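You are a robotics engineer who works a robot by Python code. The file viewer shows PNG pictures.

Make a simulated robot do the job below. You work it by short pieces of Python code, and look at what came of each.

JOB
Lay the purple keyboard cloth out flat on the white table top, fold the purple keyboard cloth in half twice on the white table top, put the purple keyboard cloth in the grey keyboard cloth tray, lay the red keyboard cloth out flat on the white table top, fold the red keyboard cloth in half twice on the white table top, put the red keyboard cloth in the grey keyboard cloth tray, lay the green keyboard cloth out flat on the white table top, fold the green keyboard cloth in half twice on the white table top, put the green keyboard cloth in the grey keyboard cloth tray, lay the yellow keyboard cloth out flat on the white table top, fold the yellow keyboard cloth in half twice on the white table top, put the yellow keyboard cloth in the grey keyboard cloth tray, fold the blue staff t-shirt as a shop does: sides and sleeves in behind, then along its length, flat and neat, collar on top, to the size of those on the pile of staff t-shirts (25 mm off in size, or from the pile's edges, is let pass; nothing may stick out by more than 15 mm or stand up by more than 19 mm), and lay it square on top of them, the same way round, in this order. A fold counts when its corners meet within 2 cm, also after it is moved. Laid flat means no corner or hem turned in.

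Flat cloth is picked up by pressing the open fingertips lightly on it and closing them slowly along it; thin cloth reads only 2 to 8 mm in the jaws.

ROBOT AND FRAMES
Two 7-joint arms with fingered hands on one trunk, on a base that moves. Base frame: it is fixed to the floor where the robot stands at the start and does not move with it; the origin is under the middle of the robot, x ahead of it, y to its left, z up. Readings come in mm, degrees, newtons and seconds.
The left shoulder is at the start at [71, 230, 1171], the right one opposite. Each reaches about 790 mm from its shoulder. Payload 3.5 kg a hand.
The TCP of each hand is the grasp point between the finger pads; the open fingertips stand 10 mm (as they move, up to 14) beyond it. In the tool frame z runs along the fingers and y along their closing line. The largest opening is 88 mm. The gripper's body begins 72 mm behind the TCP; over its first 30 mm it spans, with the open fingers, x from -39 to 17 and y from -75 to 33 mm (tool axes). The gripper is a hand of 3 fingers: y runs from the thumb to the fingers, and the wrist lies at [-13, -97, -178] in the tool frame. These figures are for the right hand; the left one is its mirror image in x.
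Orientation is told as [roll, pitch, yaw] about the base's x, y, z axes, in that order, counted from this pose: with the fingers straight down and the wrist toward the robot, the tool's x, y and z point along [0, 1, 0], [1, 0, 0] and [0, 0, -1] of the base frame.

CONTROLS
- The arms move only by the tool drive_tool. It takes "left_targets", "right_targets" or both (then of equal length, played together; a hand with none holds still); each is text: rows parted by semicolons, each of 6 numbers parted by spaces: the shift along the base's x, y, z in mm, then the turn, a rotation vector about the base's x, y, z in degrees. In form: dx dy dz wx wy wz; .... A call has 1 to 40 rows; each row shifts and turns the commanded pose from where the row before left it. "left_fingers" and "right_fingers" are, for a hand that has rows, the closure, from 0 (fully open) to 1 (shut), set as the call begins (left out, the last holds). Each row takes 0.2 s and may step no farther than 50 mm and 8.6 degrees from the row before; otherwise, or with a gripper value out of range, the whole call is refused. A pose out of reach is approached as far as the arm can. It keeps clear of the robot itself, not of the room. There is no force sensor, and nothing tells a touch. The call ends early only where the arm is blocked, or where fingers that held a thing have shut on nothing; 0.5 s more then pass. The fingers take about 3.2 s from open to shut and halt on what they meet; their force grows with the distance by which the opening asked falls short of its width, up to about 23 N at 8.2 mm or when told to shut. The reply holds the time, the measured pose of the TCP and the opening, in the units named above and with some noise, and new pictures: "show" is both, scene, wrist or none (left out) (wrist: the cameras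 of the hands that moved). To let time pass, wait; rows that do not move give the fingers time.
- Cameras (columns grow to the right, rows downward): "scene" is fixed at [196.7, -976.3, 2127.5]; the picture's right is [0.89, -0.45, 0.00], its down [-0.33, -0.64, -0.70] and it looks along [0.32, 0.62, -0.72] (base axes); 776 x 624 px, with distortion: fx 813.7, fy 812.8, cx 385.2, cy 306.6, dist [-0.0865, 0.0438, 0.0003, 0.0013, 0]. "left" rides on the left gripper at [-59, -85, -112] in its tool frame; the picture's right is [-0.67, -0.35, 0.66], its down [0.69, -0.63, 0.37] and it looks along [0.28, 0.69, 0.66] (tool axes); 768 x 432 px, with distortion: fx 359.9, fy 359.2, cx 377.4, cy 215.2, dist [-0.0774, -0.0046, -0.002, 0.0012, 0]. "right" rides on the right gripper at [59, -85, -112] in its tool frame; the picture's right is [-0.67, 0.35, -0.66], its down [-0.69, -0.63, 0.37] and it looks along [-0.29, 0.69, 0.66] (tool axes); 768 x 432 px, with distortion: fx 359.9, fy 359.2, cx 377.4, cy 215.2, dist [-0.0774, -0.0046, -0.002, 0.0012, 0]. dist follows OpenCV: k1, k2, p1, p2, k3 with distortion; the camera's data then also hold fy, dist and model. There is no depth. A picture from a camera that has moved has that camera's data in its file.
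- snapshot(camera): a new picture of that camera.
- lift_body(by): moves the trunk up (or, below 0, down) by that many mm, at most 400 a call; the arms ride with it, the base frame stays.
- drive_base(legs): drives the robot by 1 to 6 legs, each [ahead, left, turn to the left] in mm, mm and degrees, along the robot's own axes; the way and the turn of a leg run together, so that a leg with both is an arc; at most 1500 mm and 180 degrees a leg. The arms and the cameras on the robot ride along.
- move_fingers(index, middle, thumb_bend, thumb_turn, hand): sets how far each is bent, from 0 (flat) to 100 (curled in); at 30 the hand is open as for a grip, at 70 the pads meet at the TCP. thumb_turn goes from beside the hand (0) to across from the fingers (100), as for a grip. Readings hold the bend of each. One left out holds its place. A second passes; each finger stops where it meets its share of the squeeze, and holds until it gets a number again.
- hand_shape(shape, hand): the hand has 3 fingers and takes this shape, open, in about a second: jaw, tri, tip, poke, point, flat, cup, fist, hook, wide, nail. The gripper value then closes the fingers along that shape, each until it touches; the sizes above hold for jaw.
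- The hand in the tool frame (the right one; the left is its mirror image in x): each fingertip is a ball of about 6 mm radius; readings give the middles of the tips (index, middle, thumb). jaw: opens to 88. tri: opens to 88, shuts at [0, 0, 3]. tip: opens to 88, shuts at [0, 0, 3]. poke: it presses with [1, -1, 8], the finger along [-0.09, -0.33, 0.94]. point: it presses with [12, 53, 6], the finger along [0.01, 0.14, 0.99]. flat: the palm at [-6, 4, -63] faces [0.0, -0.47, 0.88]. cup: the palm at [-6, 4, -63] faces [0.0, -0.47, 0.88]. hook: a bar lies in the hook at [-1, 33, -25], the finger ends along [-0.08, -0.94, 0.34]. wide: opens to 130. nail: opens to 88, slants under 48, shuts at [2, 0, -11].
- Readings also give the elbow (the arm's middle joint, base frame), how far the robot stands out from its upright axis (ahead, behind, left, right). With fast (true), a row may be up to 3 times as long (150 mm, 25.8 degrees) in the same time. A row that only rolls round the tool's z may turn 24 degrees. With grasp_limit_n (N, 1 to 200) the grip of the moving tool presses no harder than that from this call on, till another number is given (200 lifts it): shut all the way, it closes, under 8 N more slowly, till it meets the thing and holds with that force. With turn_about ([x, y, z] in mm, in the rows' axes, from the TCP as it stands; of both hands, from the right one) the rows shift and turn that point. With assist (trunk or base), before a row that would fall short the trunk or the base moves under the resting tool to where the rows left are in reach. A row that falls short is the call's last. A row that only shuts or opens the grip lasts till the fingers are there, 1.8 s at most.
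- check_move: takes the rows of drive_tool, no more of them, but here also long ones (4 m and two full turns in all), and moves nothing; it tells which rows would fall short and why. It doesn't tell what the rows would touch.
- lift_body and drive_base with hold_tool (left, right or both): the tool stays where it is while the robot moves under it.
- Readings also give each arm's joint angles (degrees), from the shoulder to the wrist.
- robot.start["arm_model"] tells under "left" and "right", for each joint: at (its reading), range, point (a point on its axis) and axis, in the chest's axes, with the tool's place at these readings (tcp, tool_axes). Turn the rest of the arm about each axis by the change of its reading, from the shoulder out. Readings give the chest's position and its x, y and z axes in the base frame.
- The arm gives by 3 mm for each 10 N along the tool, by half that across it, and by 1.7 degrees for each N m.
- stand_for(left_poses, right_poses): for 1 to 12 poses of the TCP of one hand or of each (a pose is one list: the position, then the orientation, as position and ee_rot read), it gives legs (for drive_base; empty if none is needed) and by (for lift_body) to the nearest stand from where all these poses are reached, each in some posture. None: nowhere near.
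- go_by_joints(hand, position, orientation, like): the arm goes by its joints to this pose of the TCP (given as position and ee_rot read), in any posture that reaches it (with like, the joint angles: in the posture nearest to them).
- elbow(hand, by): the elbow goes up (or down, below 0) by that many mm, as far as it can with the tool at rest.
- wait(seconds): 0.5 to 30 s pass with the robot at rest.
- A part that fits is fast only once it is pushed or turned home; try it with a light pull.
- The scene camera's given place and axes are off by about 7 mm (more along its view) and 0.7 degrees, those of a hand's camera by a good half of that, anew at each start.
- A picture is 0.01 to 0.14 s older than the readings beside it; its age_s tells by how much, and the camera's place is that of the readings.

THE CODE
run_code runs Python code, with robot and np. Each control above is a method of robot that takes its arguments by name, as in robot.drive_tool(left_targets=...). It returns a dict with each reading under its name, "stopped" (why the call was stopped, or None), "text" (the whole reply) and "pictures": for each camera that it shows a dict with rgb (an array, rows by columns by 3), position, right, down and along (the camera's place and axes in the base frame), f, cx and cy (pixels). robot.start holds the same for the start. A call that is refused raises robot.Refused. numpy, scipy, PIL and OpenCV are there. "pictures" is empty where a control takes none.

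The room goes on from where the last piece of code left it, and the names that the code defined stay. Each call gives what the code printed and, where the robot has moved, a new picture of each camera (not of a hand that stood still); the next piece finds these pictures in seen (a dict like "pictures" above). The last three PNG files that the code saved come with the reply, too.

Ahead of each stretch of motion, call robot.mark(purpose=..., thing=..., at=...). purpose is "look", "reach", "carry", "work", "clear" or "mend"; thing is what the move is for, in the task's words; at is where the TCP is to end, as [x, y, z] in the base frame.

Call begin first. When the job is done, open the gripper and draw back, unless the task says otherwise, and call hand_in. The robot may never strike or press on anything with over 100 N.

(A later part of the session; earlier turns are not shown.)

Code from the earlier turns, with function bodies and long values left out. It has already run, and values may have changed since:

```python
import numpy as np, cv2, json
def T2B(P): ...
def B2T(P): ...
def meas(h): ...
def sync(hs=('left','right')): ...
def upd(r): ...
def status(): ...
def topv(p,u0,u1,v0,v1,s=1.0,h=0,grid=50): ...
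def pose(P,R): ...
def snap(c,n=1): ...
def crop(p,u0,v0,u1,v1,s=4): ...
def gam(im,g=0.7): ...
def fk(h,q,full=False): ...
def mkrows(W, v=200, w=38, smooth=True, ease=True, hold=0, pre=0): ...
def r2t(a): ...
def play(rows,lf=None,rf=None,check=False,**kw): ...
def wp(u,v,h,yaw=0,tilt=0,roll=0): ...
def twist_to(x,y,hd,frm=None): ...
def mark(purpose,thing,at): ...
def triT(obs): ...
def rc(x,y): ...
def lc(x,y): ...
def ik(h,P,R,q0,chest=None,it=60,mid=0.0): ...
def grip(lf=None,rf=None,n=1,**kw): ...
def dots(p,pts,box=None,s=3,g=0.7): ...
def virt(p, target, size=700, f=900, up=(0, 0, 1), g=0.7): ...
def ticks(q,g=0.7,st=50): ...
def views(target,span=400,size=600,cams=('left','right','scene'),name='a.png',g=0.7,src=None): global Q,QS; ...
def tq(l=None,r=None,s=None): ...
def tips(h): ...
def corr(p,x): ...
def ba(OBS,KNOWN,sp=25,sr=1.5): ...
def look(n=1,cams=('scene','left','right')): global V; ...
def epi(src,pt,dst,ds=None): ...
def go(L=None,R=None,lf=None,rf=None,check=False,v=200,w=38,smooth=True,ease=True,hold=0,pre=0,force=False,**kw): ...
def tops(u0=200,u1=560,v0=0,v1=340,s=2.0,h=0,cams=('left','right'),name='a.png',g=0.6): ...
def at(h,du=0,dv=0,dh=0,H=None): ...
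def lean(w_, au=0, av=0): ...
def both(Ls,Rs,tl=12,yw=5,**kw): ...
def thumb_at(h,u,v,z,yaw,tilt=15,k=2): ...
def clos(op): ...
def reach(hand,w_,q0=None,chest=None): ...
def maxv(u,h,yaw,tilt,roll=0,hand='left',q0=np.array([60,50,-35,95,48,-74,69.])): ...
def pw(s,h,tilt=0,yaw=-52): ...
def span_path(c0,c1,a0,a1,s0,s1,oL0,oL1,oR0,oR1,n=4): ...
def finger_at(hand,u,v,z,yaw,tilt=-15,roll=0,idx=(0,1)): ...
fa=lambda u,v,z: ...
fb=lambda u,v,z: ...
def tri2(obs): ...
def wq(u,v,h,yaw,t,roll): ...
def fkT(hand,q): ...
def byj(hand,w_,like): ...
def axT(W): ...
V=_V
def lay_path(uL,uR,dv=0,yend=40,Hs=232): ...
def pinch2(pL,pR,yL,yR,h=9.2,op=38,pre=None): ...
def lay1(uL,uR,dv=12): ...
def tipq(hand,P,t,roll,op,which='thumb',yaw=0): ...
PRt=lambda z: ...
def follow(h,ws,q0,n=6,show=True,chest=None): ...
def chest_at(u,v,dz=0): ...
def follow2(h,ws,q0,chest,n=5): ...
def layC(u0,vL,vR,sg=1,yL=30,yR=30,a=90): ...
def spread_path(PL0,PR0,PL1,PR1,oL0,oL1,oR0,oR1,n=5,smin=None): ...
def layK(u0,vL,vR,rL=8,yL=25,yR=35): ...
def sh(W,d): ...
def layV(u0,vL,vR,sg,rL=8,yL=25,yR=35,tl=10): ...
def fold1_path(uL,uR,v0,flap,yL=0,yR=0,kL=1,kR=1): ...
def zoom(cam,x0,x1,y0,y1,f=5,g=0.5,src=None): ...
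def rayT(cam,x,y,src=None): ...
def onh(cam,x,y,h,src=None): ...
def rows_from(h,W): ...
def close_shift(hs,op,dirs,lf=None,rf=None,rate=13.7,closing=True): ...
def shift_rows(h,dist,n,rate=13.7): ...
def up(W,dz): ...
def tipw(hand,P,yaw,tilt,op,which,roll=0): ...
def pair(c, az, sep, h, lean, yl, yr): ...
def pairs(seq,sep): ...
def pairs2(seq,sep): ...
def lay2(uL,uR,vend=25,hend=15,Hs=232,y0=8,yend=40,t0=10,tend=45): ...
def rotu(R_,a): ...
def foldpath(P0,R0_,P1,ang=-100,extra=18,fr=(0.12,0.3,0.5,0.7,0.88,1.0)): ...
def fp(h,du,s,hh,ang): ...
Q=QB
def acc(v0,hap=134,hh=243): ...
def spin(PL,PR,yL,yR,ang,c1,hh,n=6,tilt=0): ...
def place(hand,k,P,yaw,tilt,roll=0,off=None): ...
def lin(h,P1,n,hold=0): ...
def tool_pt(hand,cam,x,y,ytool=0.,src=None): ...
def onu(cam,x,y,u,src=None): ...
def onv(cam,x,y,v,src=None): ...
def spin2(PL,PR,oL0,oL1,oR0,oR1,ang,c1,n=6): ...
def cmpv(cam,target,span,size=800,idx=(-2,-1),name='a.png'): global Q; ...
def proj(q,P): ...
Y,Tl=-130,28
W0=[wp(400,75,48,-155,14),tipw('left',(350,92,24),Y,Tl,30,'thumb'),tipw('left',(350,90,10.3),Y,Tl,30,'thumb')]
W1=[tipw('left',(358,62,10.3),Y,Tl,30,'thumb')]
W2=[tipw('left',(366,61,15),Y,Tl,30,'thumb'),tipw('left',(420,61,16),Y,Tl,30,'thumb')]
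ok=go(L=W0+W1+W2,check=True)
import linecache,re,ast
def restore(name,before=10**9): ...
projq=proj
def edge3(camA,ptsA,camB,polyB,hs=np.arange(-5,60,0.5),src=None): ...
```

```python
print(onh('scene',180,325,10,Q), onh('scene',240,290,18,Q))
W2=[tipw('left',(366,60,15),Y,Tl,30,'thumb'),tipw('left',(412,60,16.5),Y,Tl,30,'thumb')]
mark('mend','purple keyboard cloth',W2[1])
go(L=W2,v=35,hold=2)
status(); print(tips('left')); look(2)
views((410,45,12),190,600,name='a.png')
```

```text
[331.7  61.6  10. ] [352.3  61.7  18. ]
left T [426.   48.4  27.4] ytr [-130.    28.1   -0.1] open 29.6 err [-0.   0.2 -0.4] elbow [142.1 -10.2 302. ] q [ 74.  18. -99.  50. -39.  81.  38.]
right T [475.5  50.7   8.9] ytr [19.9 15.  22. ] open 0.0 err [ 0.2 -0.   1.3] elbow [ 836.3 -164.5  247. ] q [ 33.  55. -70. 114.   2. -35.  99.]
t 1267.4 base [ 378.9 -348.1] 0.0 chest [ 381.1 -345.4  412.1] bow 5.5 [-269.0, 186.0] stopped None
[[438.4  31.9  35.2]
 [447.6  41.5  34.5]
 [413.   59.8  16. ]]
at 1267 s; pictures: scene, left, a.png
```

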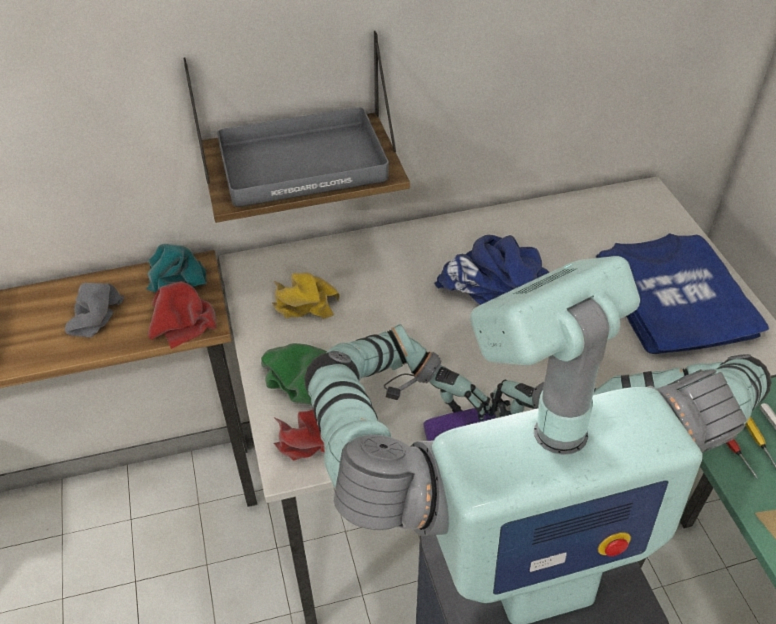

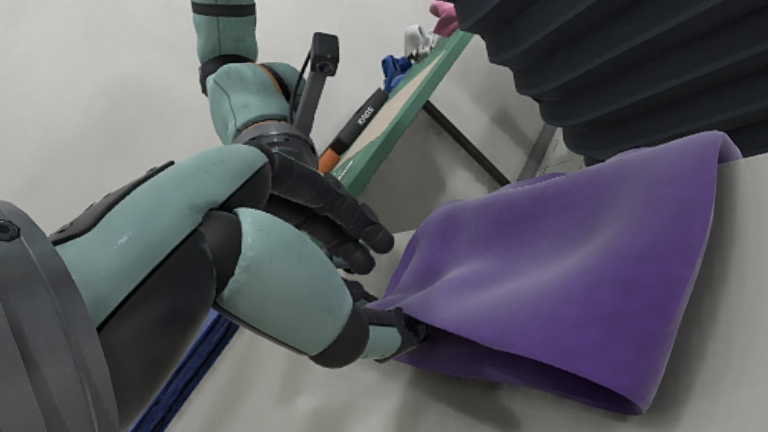

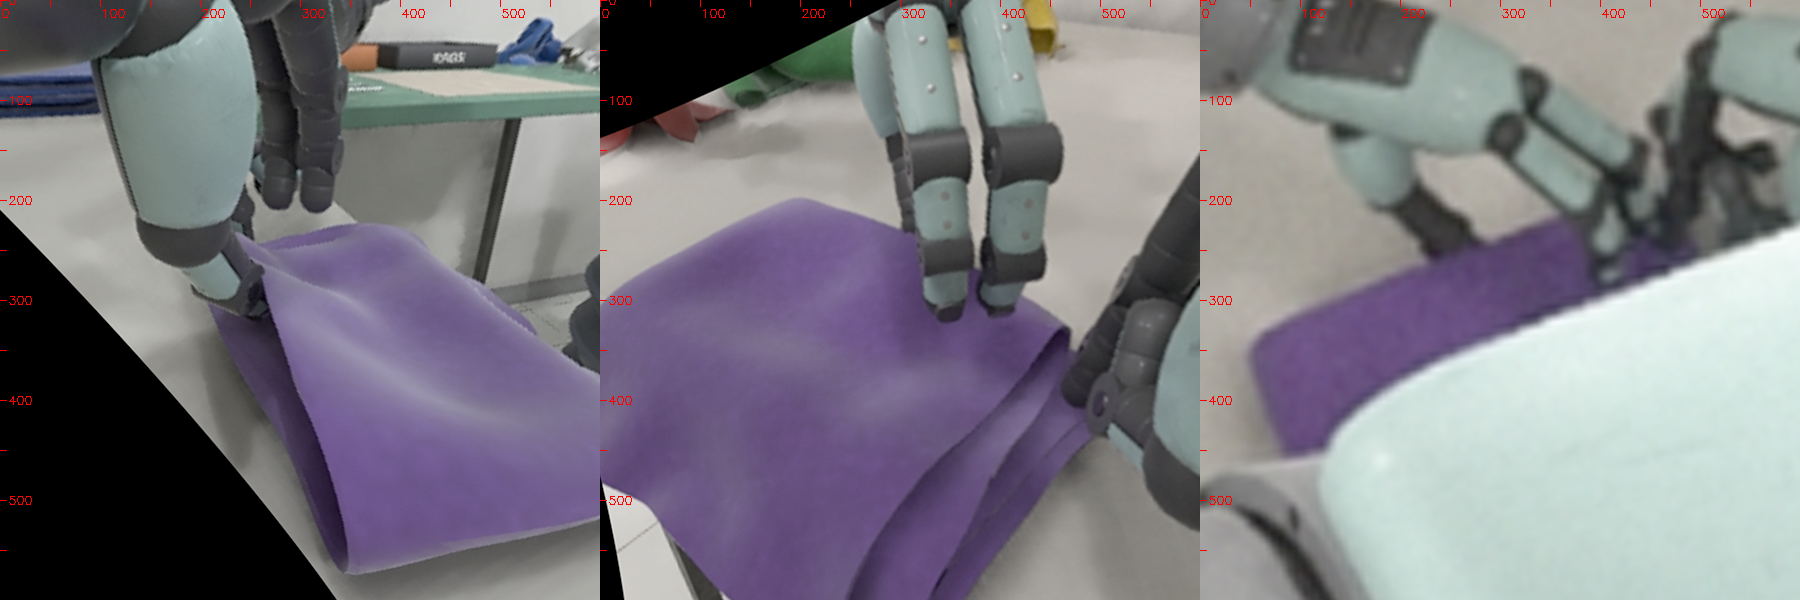

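```python
go(L=at('left',0,-4,0),v=20)
play({'left':shift_rows('left',-14,8)},1.0)
status(); print(tips('left')); look(1)
mark('mend','purple keyboard cloth',at('left',12,3,0))
go(L=at('left',12,3,0),v=15,hold=2)
status(); look(2)
QQ=cmpv('right',(430,25,8),200,850)
```

```text
left T [416.8  51.9  21.1] ytr [-130.    28.1   -0.1] open 0.0 err [ 0.2 -0.2 -0.2] elbow [141.3 -11.3 298. ] q [  73.   18. -100.   48.  -40.   83.   36.]
right T [475.5  50.7   8.9] ytr [19.9 15.  22. ] open 0.0 err [ 0.2 -0.   1.3] elbow [ 836.3 -164.5  247. ] q [ 33.  55. -70. 114.   2. -35.  99.]
t 1270.3 base [ 378.9 -348.1] 0.0 chest [ 381.1 -345.4  412.1] bow 5.5 [-269.0, 186.0] stopped None
[[417.9  45.3  19. ]
 [426.9  56.9  17.3]
 [412.4  55.5  13.3]]
left T [428.8  55.   21.4] ytr [-130.    28.1   -0.1] open 0.0 err [ 0.3 -0.2  0.1] elbow [155.8 -12.4 296. ] q [  73.   15. -100.   45.  -40.   84.   36.]
right T [475.7  50.8   8.8] ytr [19.9 15.  22. ] open 0.0 err [0.4 0.1 1.2] elbow [ 836.3 -164.5  247. ] q [ 33.  55. -70. 114.   2. -35.  99.]
t 1272.8 base [ 378.9 -348.1] 0.0 chest [ 381.2 -345.3  412.1] bow 5.5 [-269.0, 186.0] stopped None
at 1273 s; pictures: scene, left, a.png
```

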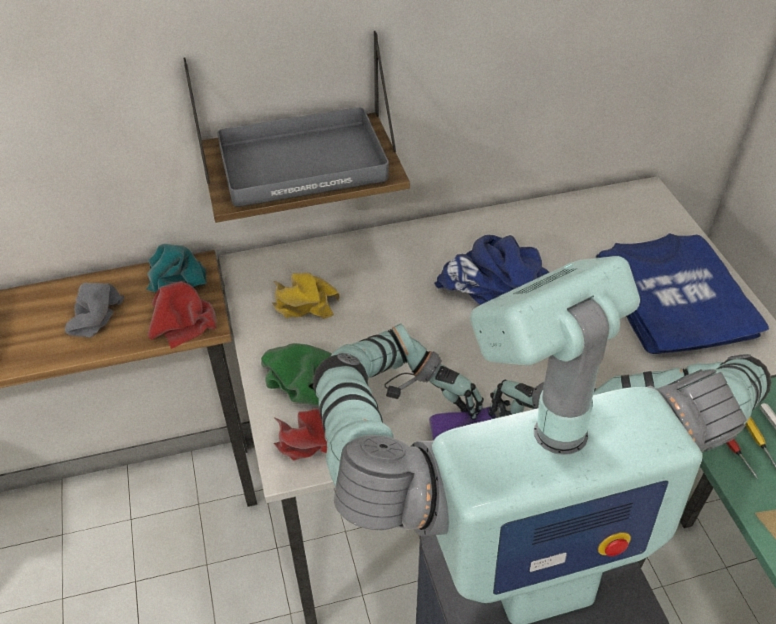

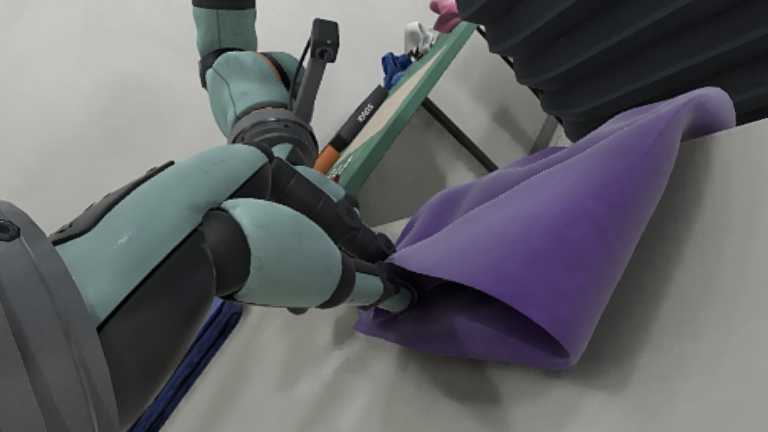

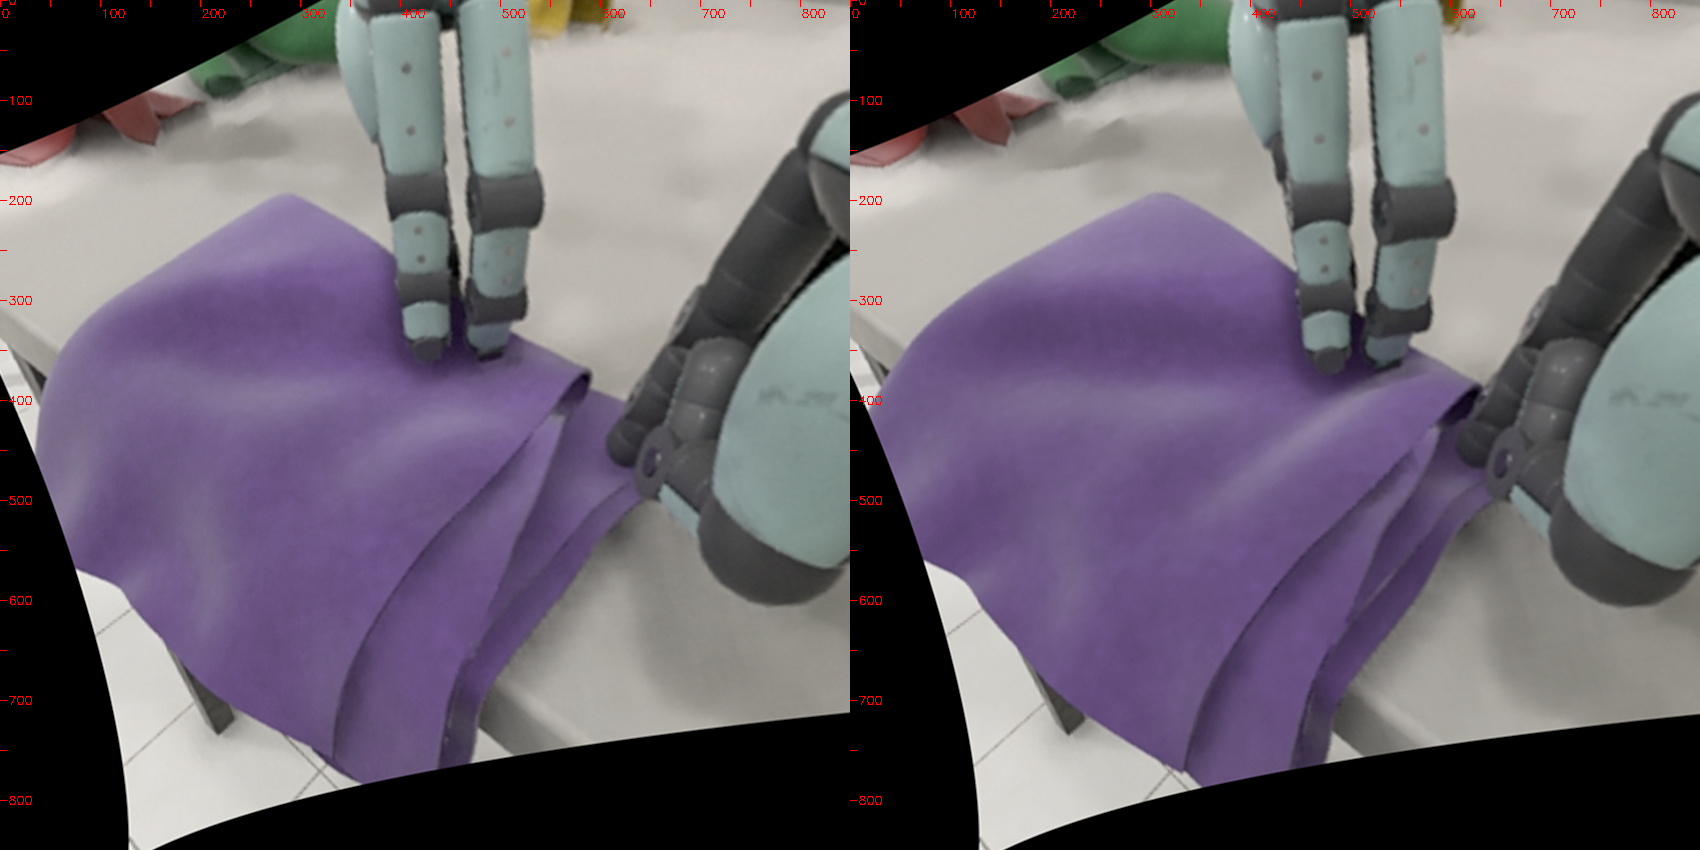

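```python
views((400,35,12),230,600,name='a.png')
views((400,60,12),190,850,cams=('left','scene'),name='b.png')
```

```text
at 1273 s; pictures: a.png, b.png
```

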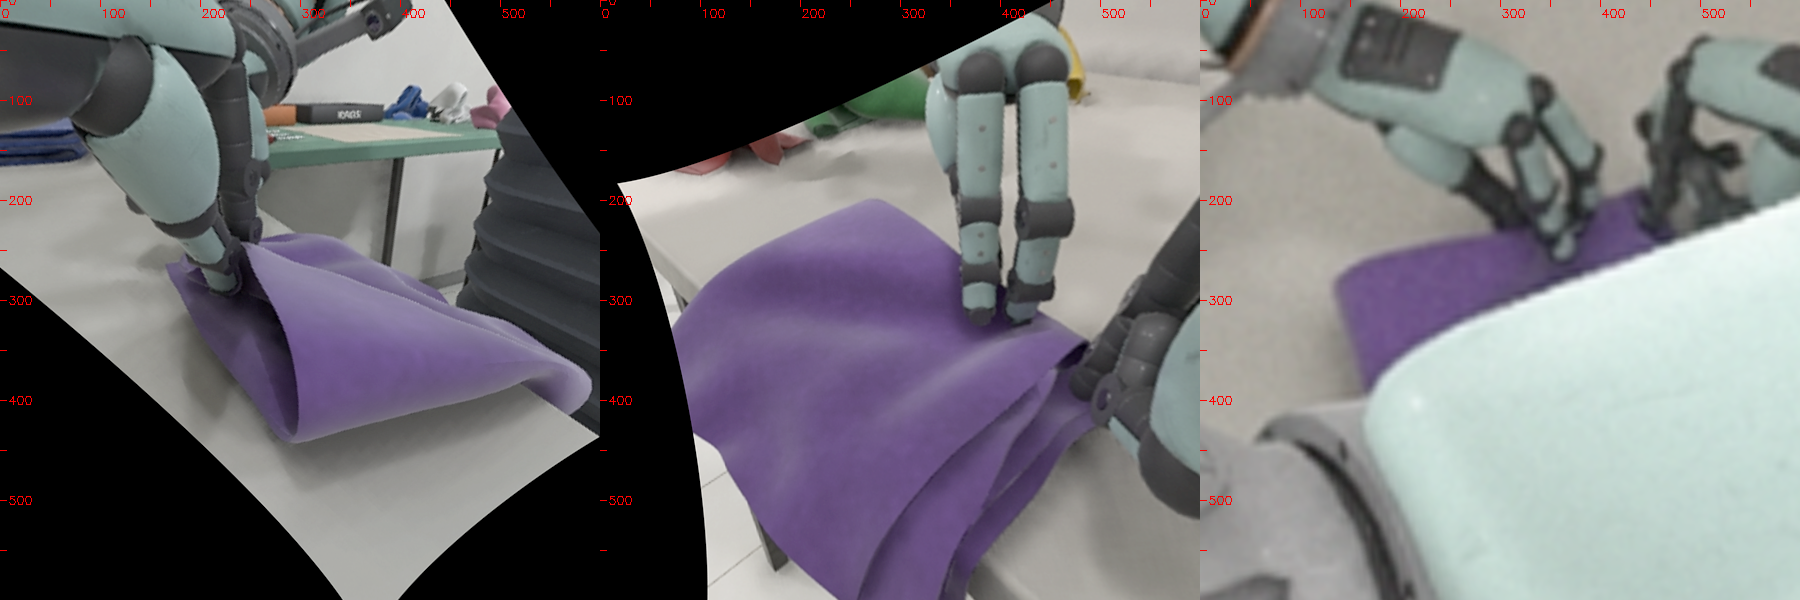

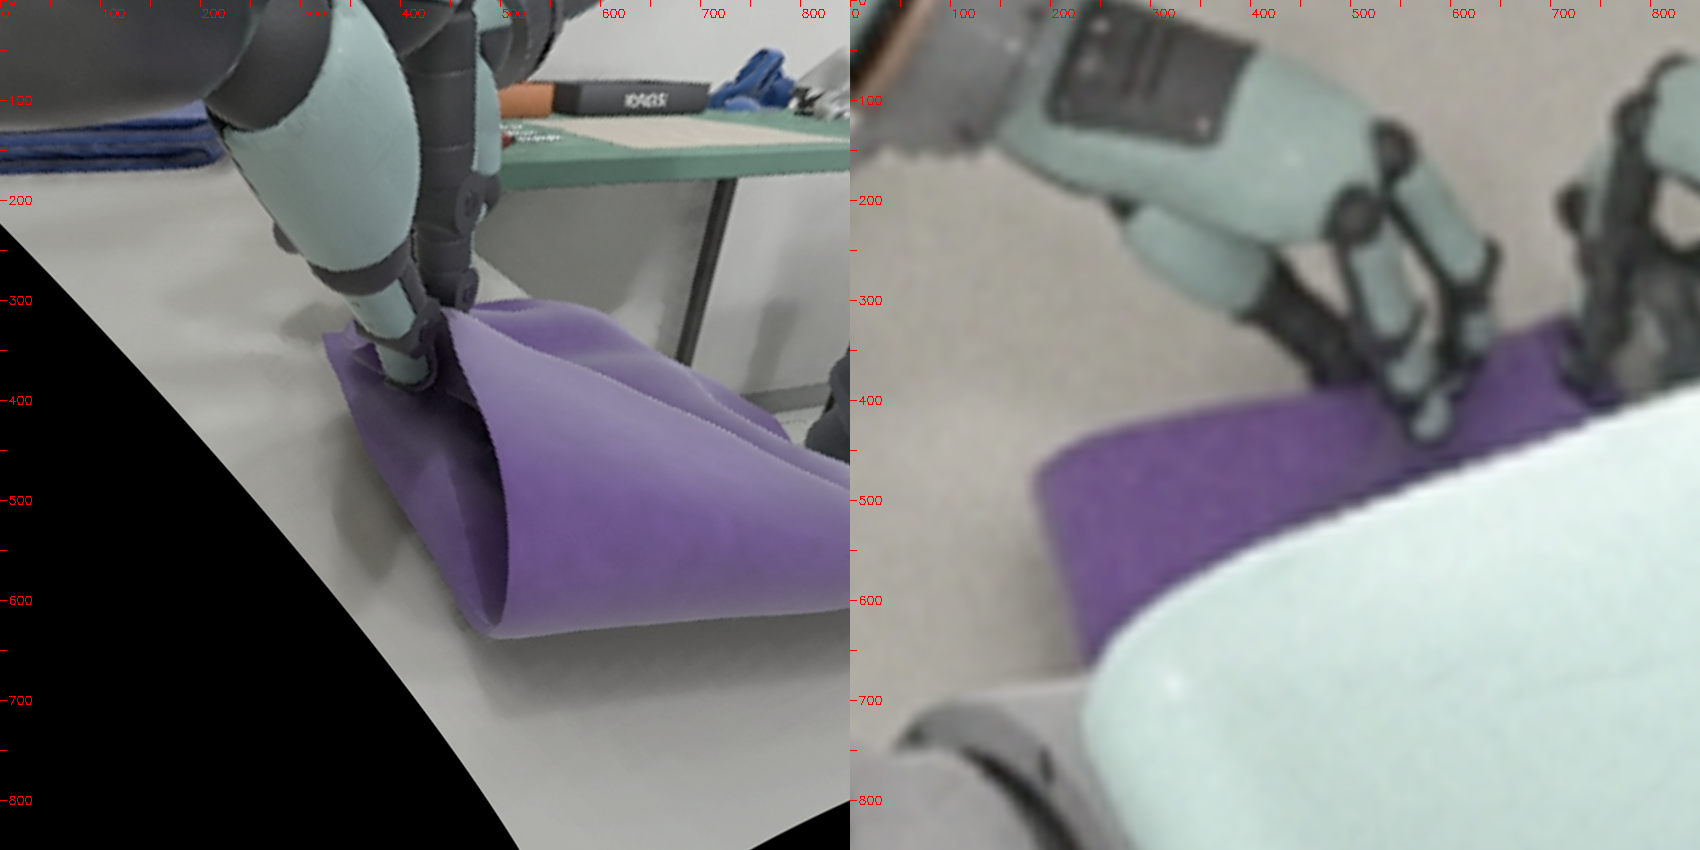

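```python
go(L=at('left',10,4,0),v=15,hold=2)
look(1)
play({'left':shift_rows('left',9,6)},clos(20))
status(); print(tips('left')); look(2)
QQ=cmpv('right',(430,25,8),200,850)
views((400,60,12),190,850,cams=('left','scene'),name='b.png')
```

```text
left T [444.8  54.4  25. ] ytr [-130.    28.1   -0.1] open 21.3 err [ 0.1  0.3 -0.5] elbow [167.4 -14.1 295. ] q [ 74.  13. -99.  43. -40.  84.  37.]
right T [475.5  50.7   8.9] ytr [19.9 15.  22. ] open 0.0 err [ 0.2 -0.   1.3] elbow [ 836.3 -164.5  247. ] q [ 33.  55. -70. 114.   2. -35.  99.]
t 1276.5 base [ 378.9 -348.1] 0.0 chest [ 381.2 -345.3  412.1] bow 5.5 [-269.0, 186.0] stopped None
[[453.1  40.6  29.3]
 [462.3  51.1  30.2]
 [434.6  63.1  15.6]]
at 1277 s; pictures: scene, left, a.png, b.png
```

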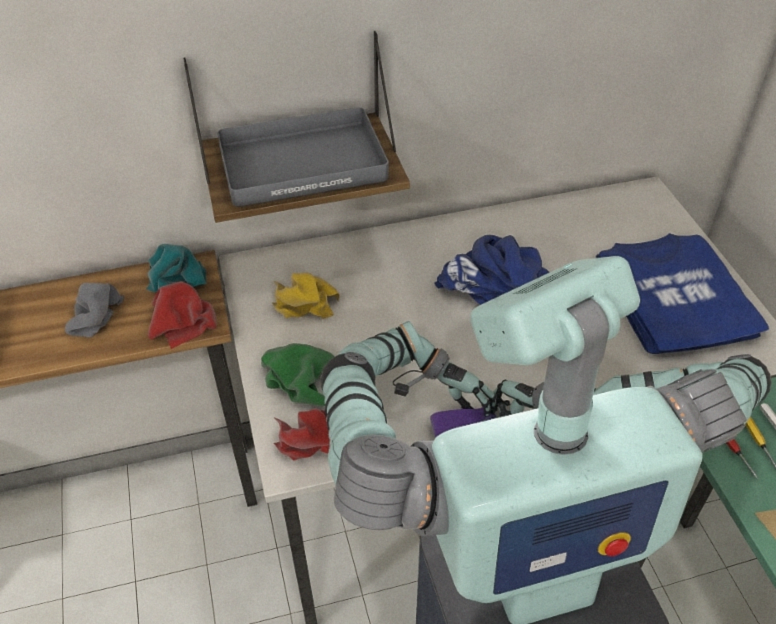

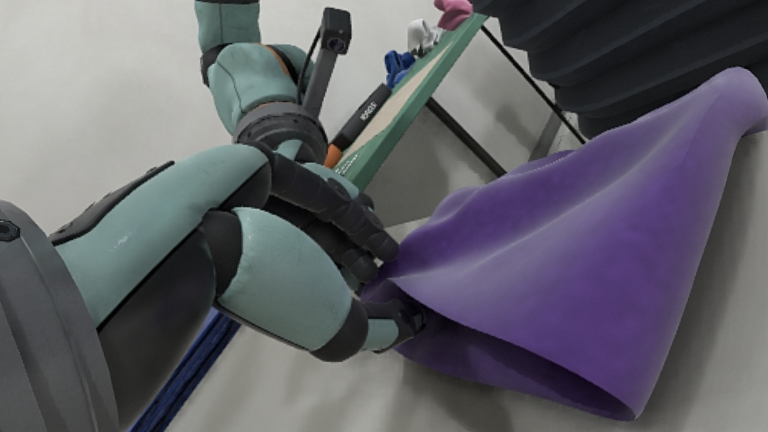

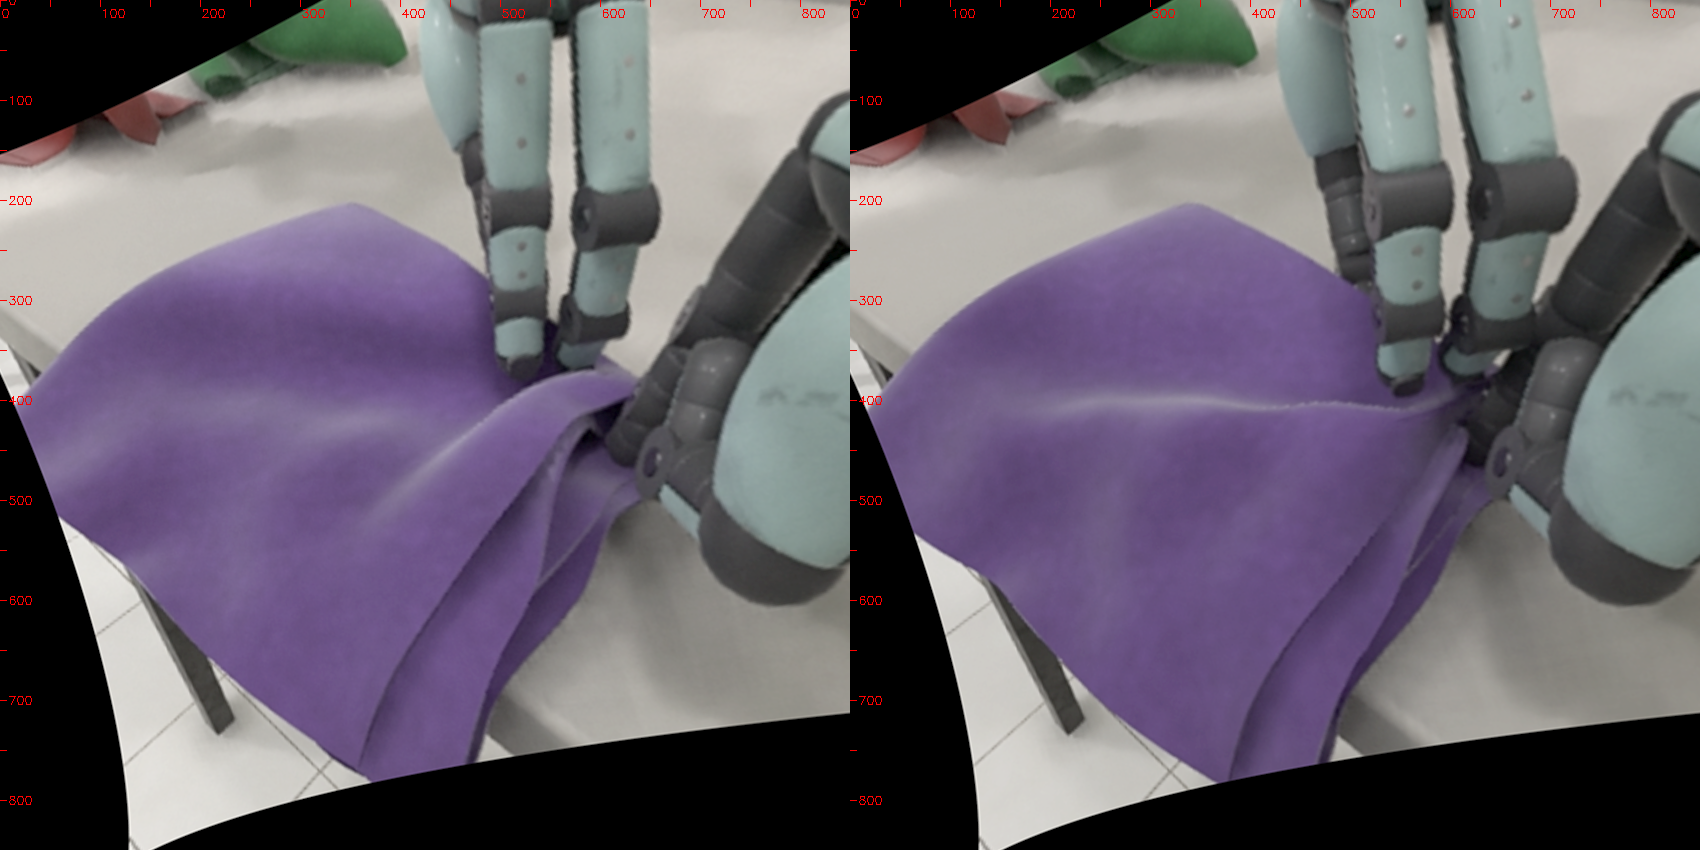

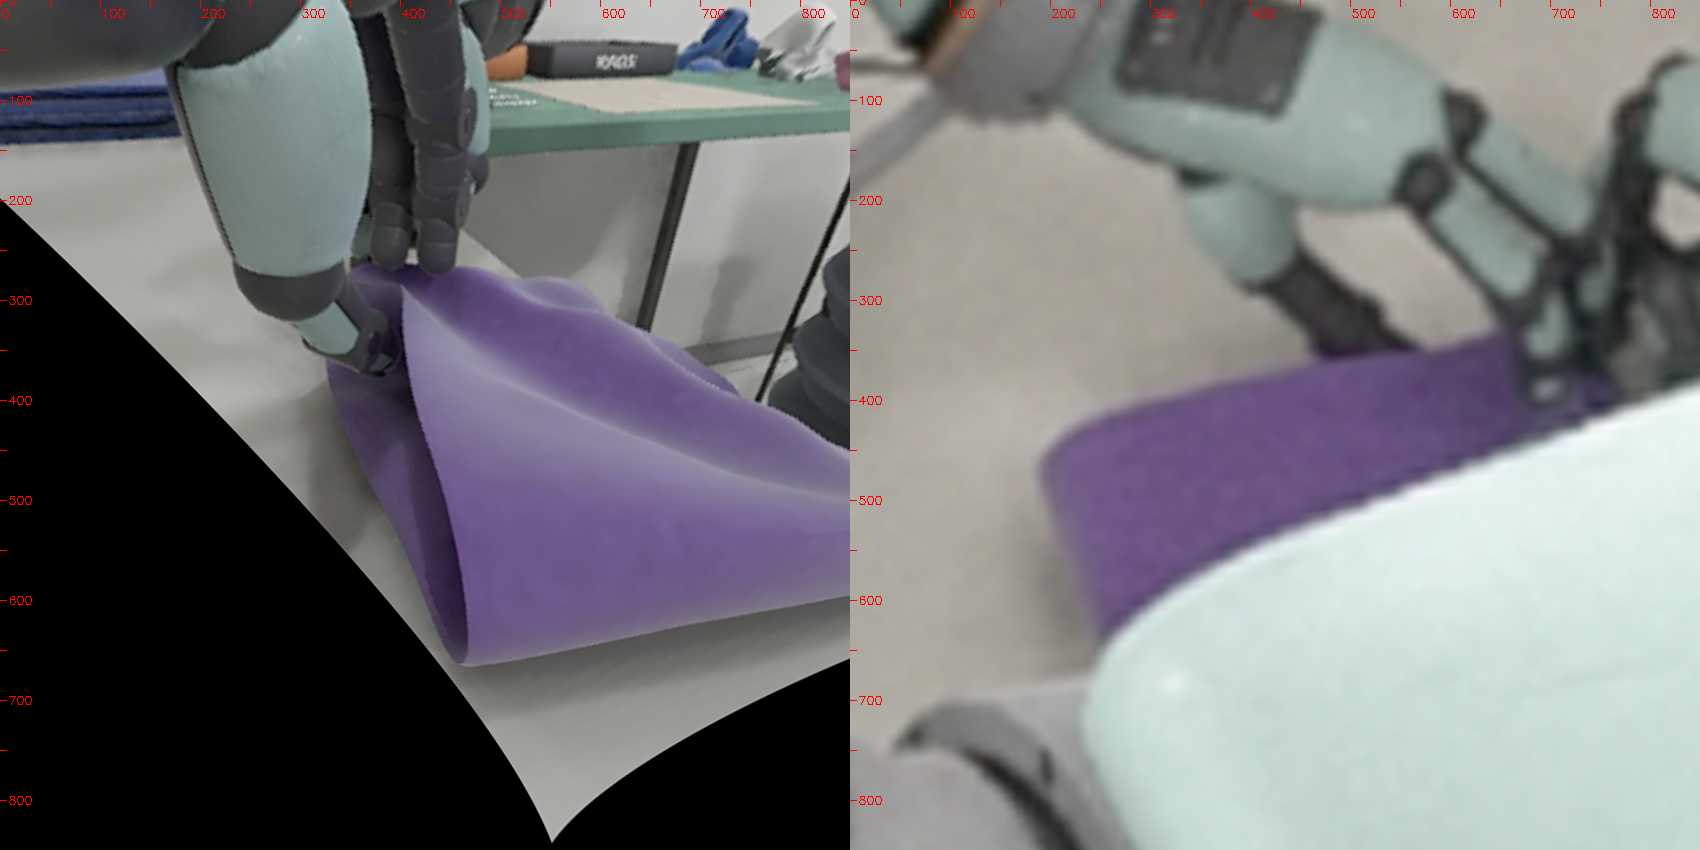

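```python
mark('clear','purple keyboard cloth',(415,95,50))
go(L=[at('left',-3,14,1),at('left',-10,32,6),wp(405,85,60,-125,12)],v=45,hold=2)
status(); look(2)
views((410,25,10),230,600,name='a.png')
QQ=cmpv('right',(430,25,8),200,850,name='b.png')
```

```text
left T [405.1  84.4  60.2] ytr [-125.    12.1    0.1] open 21.3 err [ 0.1 -0.6  0.2] elbow [116.6   9.  366. ] q [  84.   26. -103.   66.  -42.   64.   58.]
right T [475.6  50.7   8.9] ytr [19.9 15.  22. ] open 0.0 err [ 0.3 -0.   1.3] elbow [ 836.5 -165.4  247. ] q [ 33.  55. -70. 114.   2. -35.  99.]
t 1279.4 base [ 378.9 -348.1] 0.0 chest [ 381.  -345.4  412.1] bow 5.5 [-269.0, 186.0] stopped None
at 1279 s; pictures: scene, left, a.png, b.png
```

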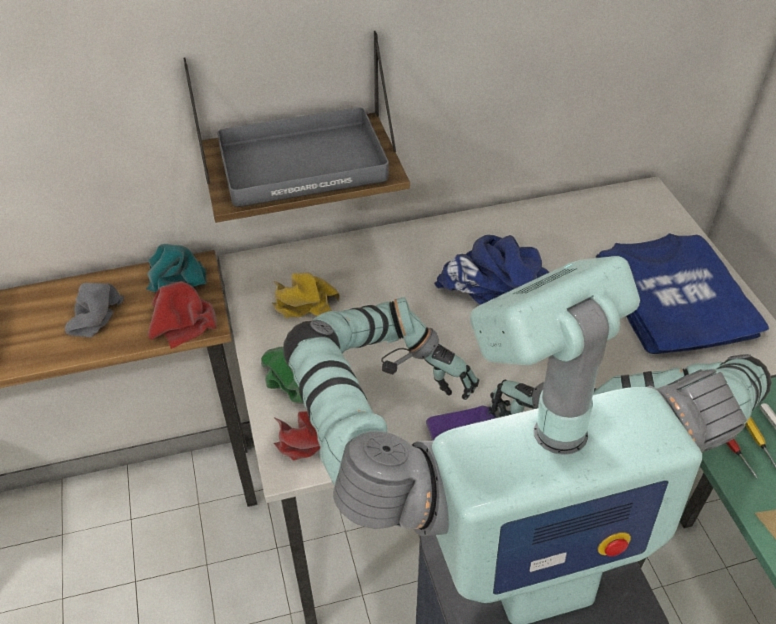

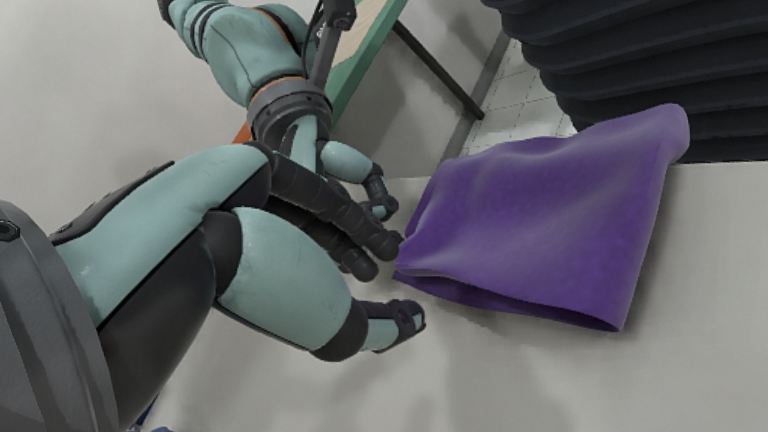

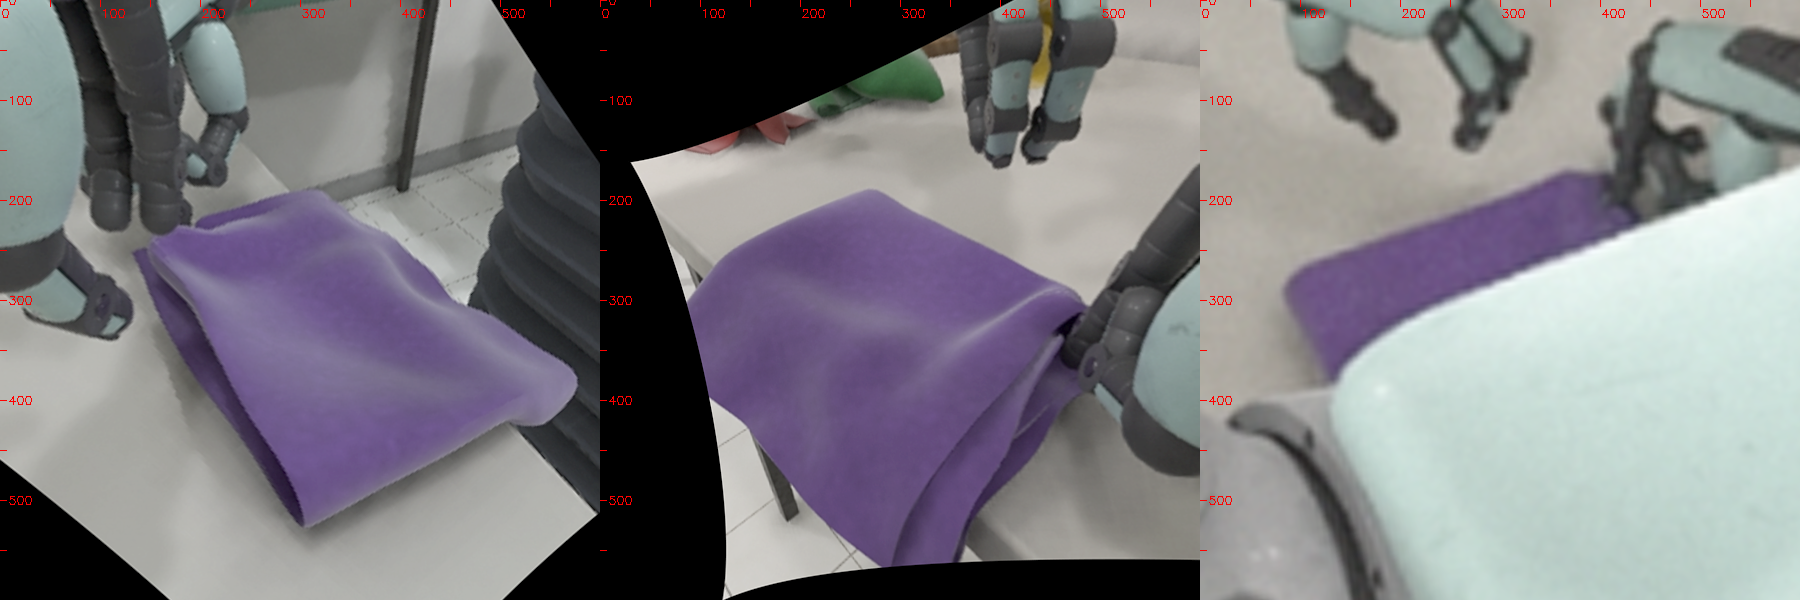

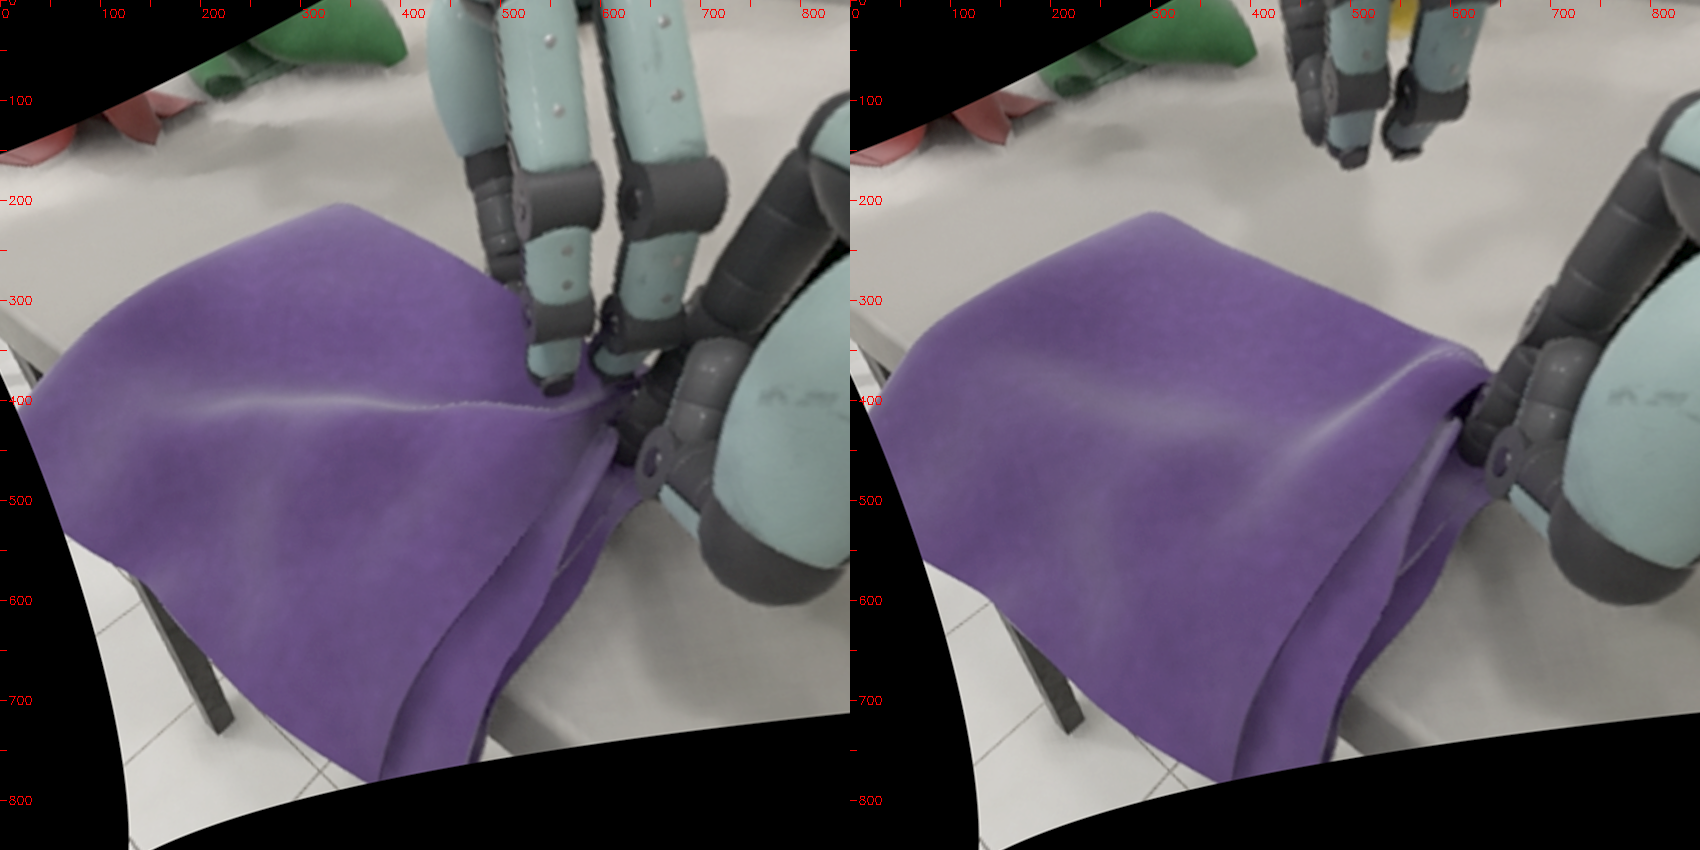

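```python
mark('mend','purple keyboard cloth',(368,25,11))
go(L=[wp(372,30,42,-118,3),wp(368,22,20,-115,3),wp(368,22,11,-115,3)],v=60,hold=2)
print(tips('left'))
go(R=[at('right',3,0,14),at('right',20,-10,40)],v=50)
go(L=wp(367,30,11,-120,3),v=15,w=8,hold=1)
upd(robot.hand_shape(shape='jaw',hand='right'))
go(R=wp(505,-30,62,35,32),rf=clos(30),v=80,w=25,hold=6)
status(); look(2); Va=V
views((455,-10,0),170,800,cams=('right','left'),name='a.png'); Qa=dict(Q)
```

```text
[[379.7  10.4  10.4]
 [386.2  22.7  11. ]
 [353.3  28.7   9.5]]
left T [367.3  29.1  12.5] ytr [-119.8    3.    -0.5] open 10.9 err [ 0.3 -0.9  1.5] elbow [ 85.7   5.6 378. ] q [  85.   32. -112.   86.  -45.   38.   78.]
right T [505.7 -30.1  62.7] ytr [34.8 31.8 -0.1] open 30.2 err [ 0.7 -0.1  0.7] elbow [ 874.9 -256.5  254. ] q [ 13.  63. -66. 134. -32. -45.  96.]
t 1289.3 base [ 378.9 -348.1] 0.0 chest [ 381.2 -346.5  413.3] bow 5.4 [-269.0, 186.0] stopped None
at 1289 s; pictures: scene, right, left, a.png
```

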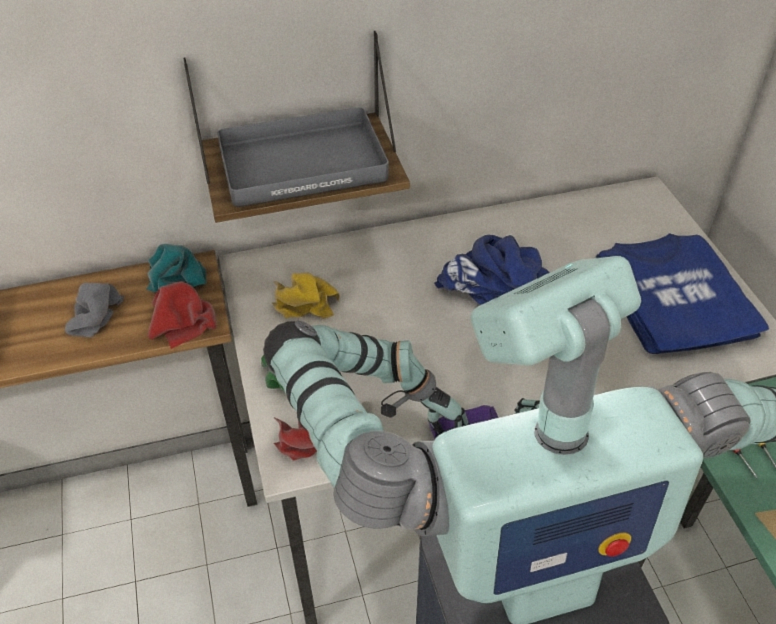

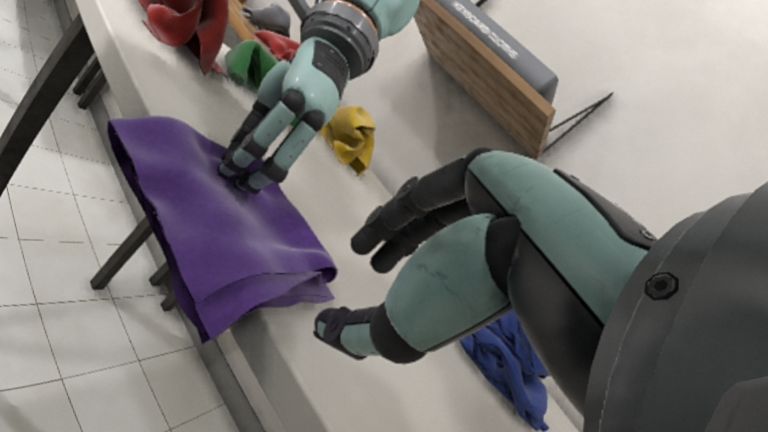

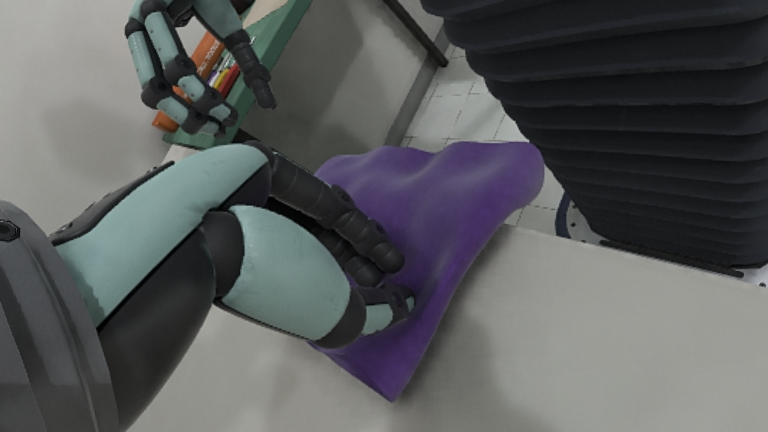

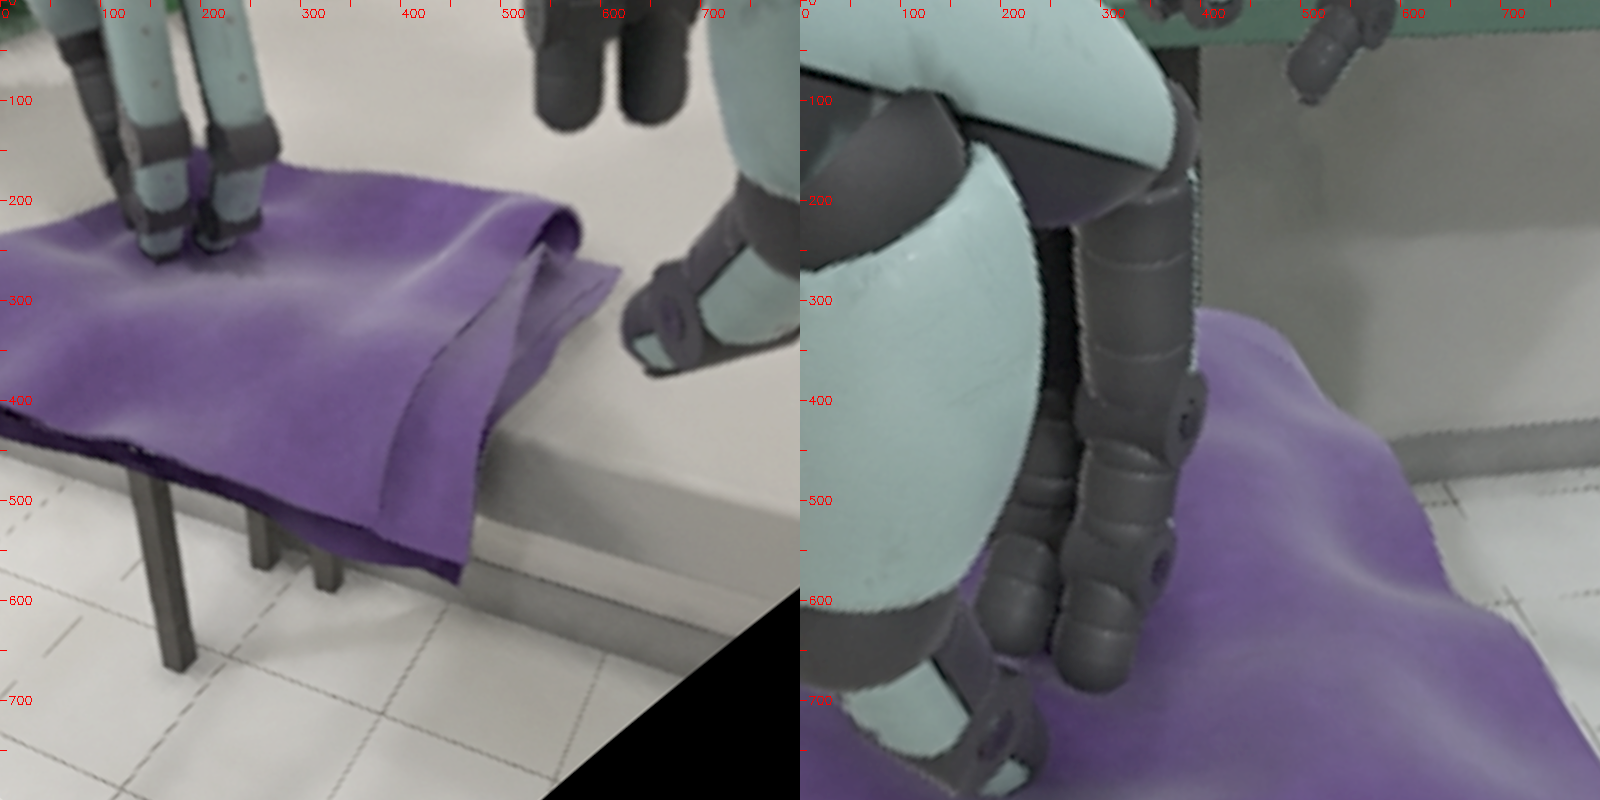

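```python
mark('mend','purple keyboard cloth',(515,-28,10))
go(R=[wp(512,-30,35,38,48),wp(515,-28,10,40,60)],v=70,w=22,hold=2)
status(); look(2)
views((440,-30,0),160,900,cams=('right',),name='a.png')
views((360,-30,0),140,800,cams=('right',),name='b.png'); Qc=dict(Q)
views((440,-30,0),160,900,cams=('right',),name='a.png')
```

```text
left T [367.3  29.   12.5] ytr [-119.8    3.    -0.5] open 10.8 err [ 0.3 -1.   1.5] elbow [ 85.7   5.6 378. ] q [  85.   32. -112.   86.  -45.   38.   78.]
right T [515.  -28.7   9.7] ytr [39.3 59.9  0.7] open 30.2 err [ 0.  -0.7 -0.3] elbow [ 841.8 -283.8  206. ] q [   7.   52.  -68.  102. -109.  -57.  169.]
t 1291.4 base [ 378.9 -348.1] 0.0 chest [ 381.2 -346.6  413.4] bow 5.4 [-269.0, 186.0] stopped None
at 1291 s; pictures: scene, right, b.png, a.png
```

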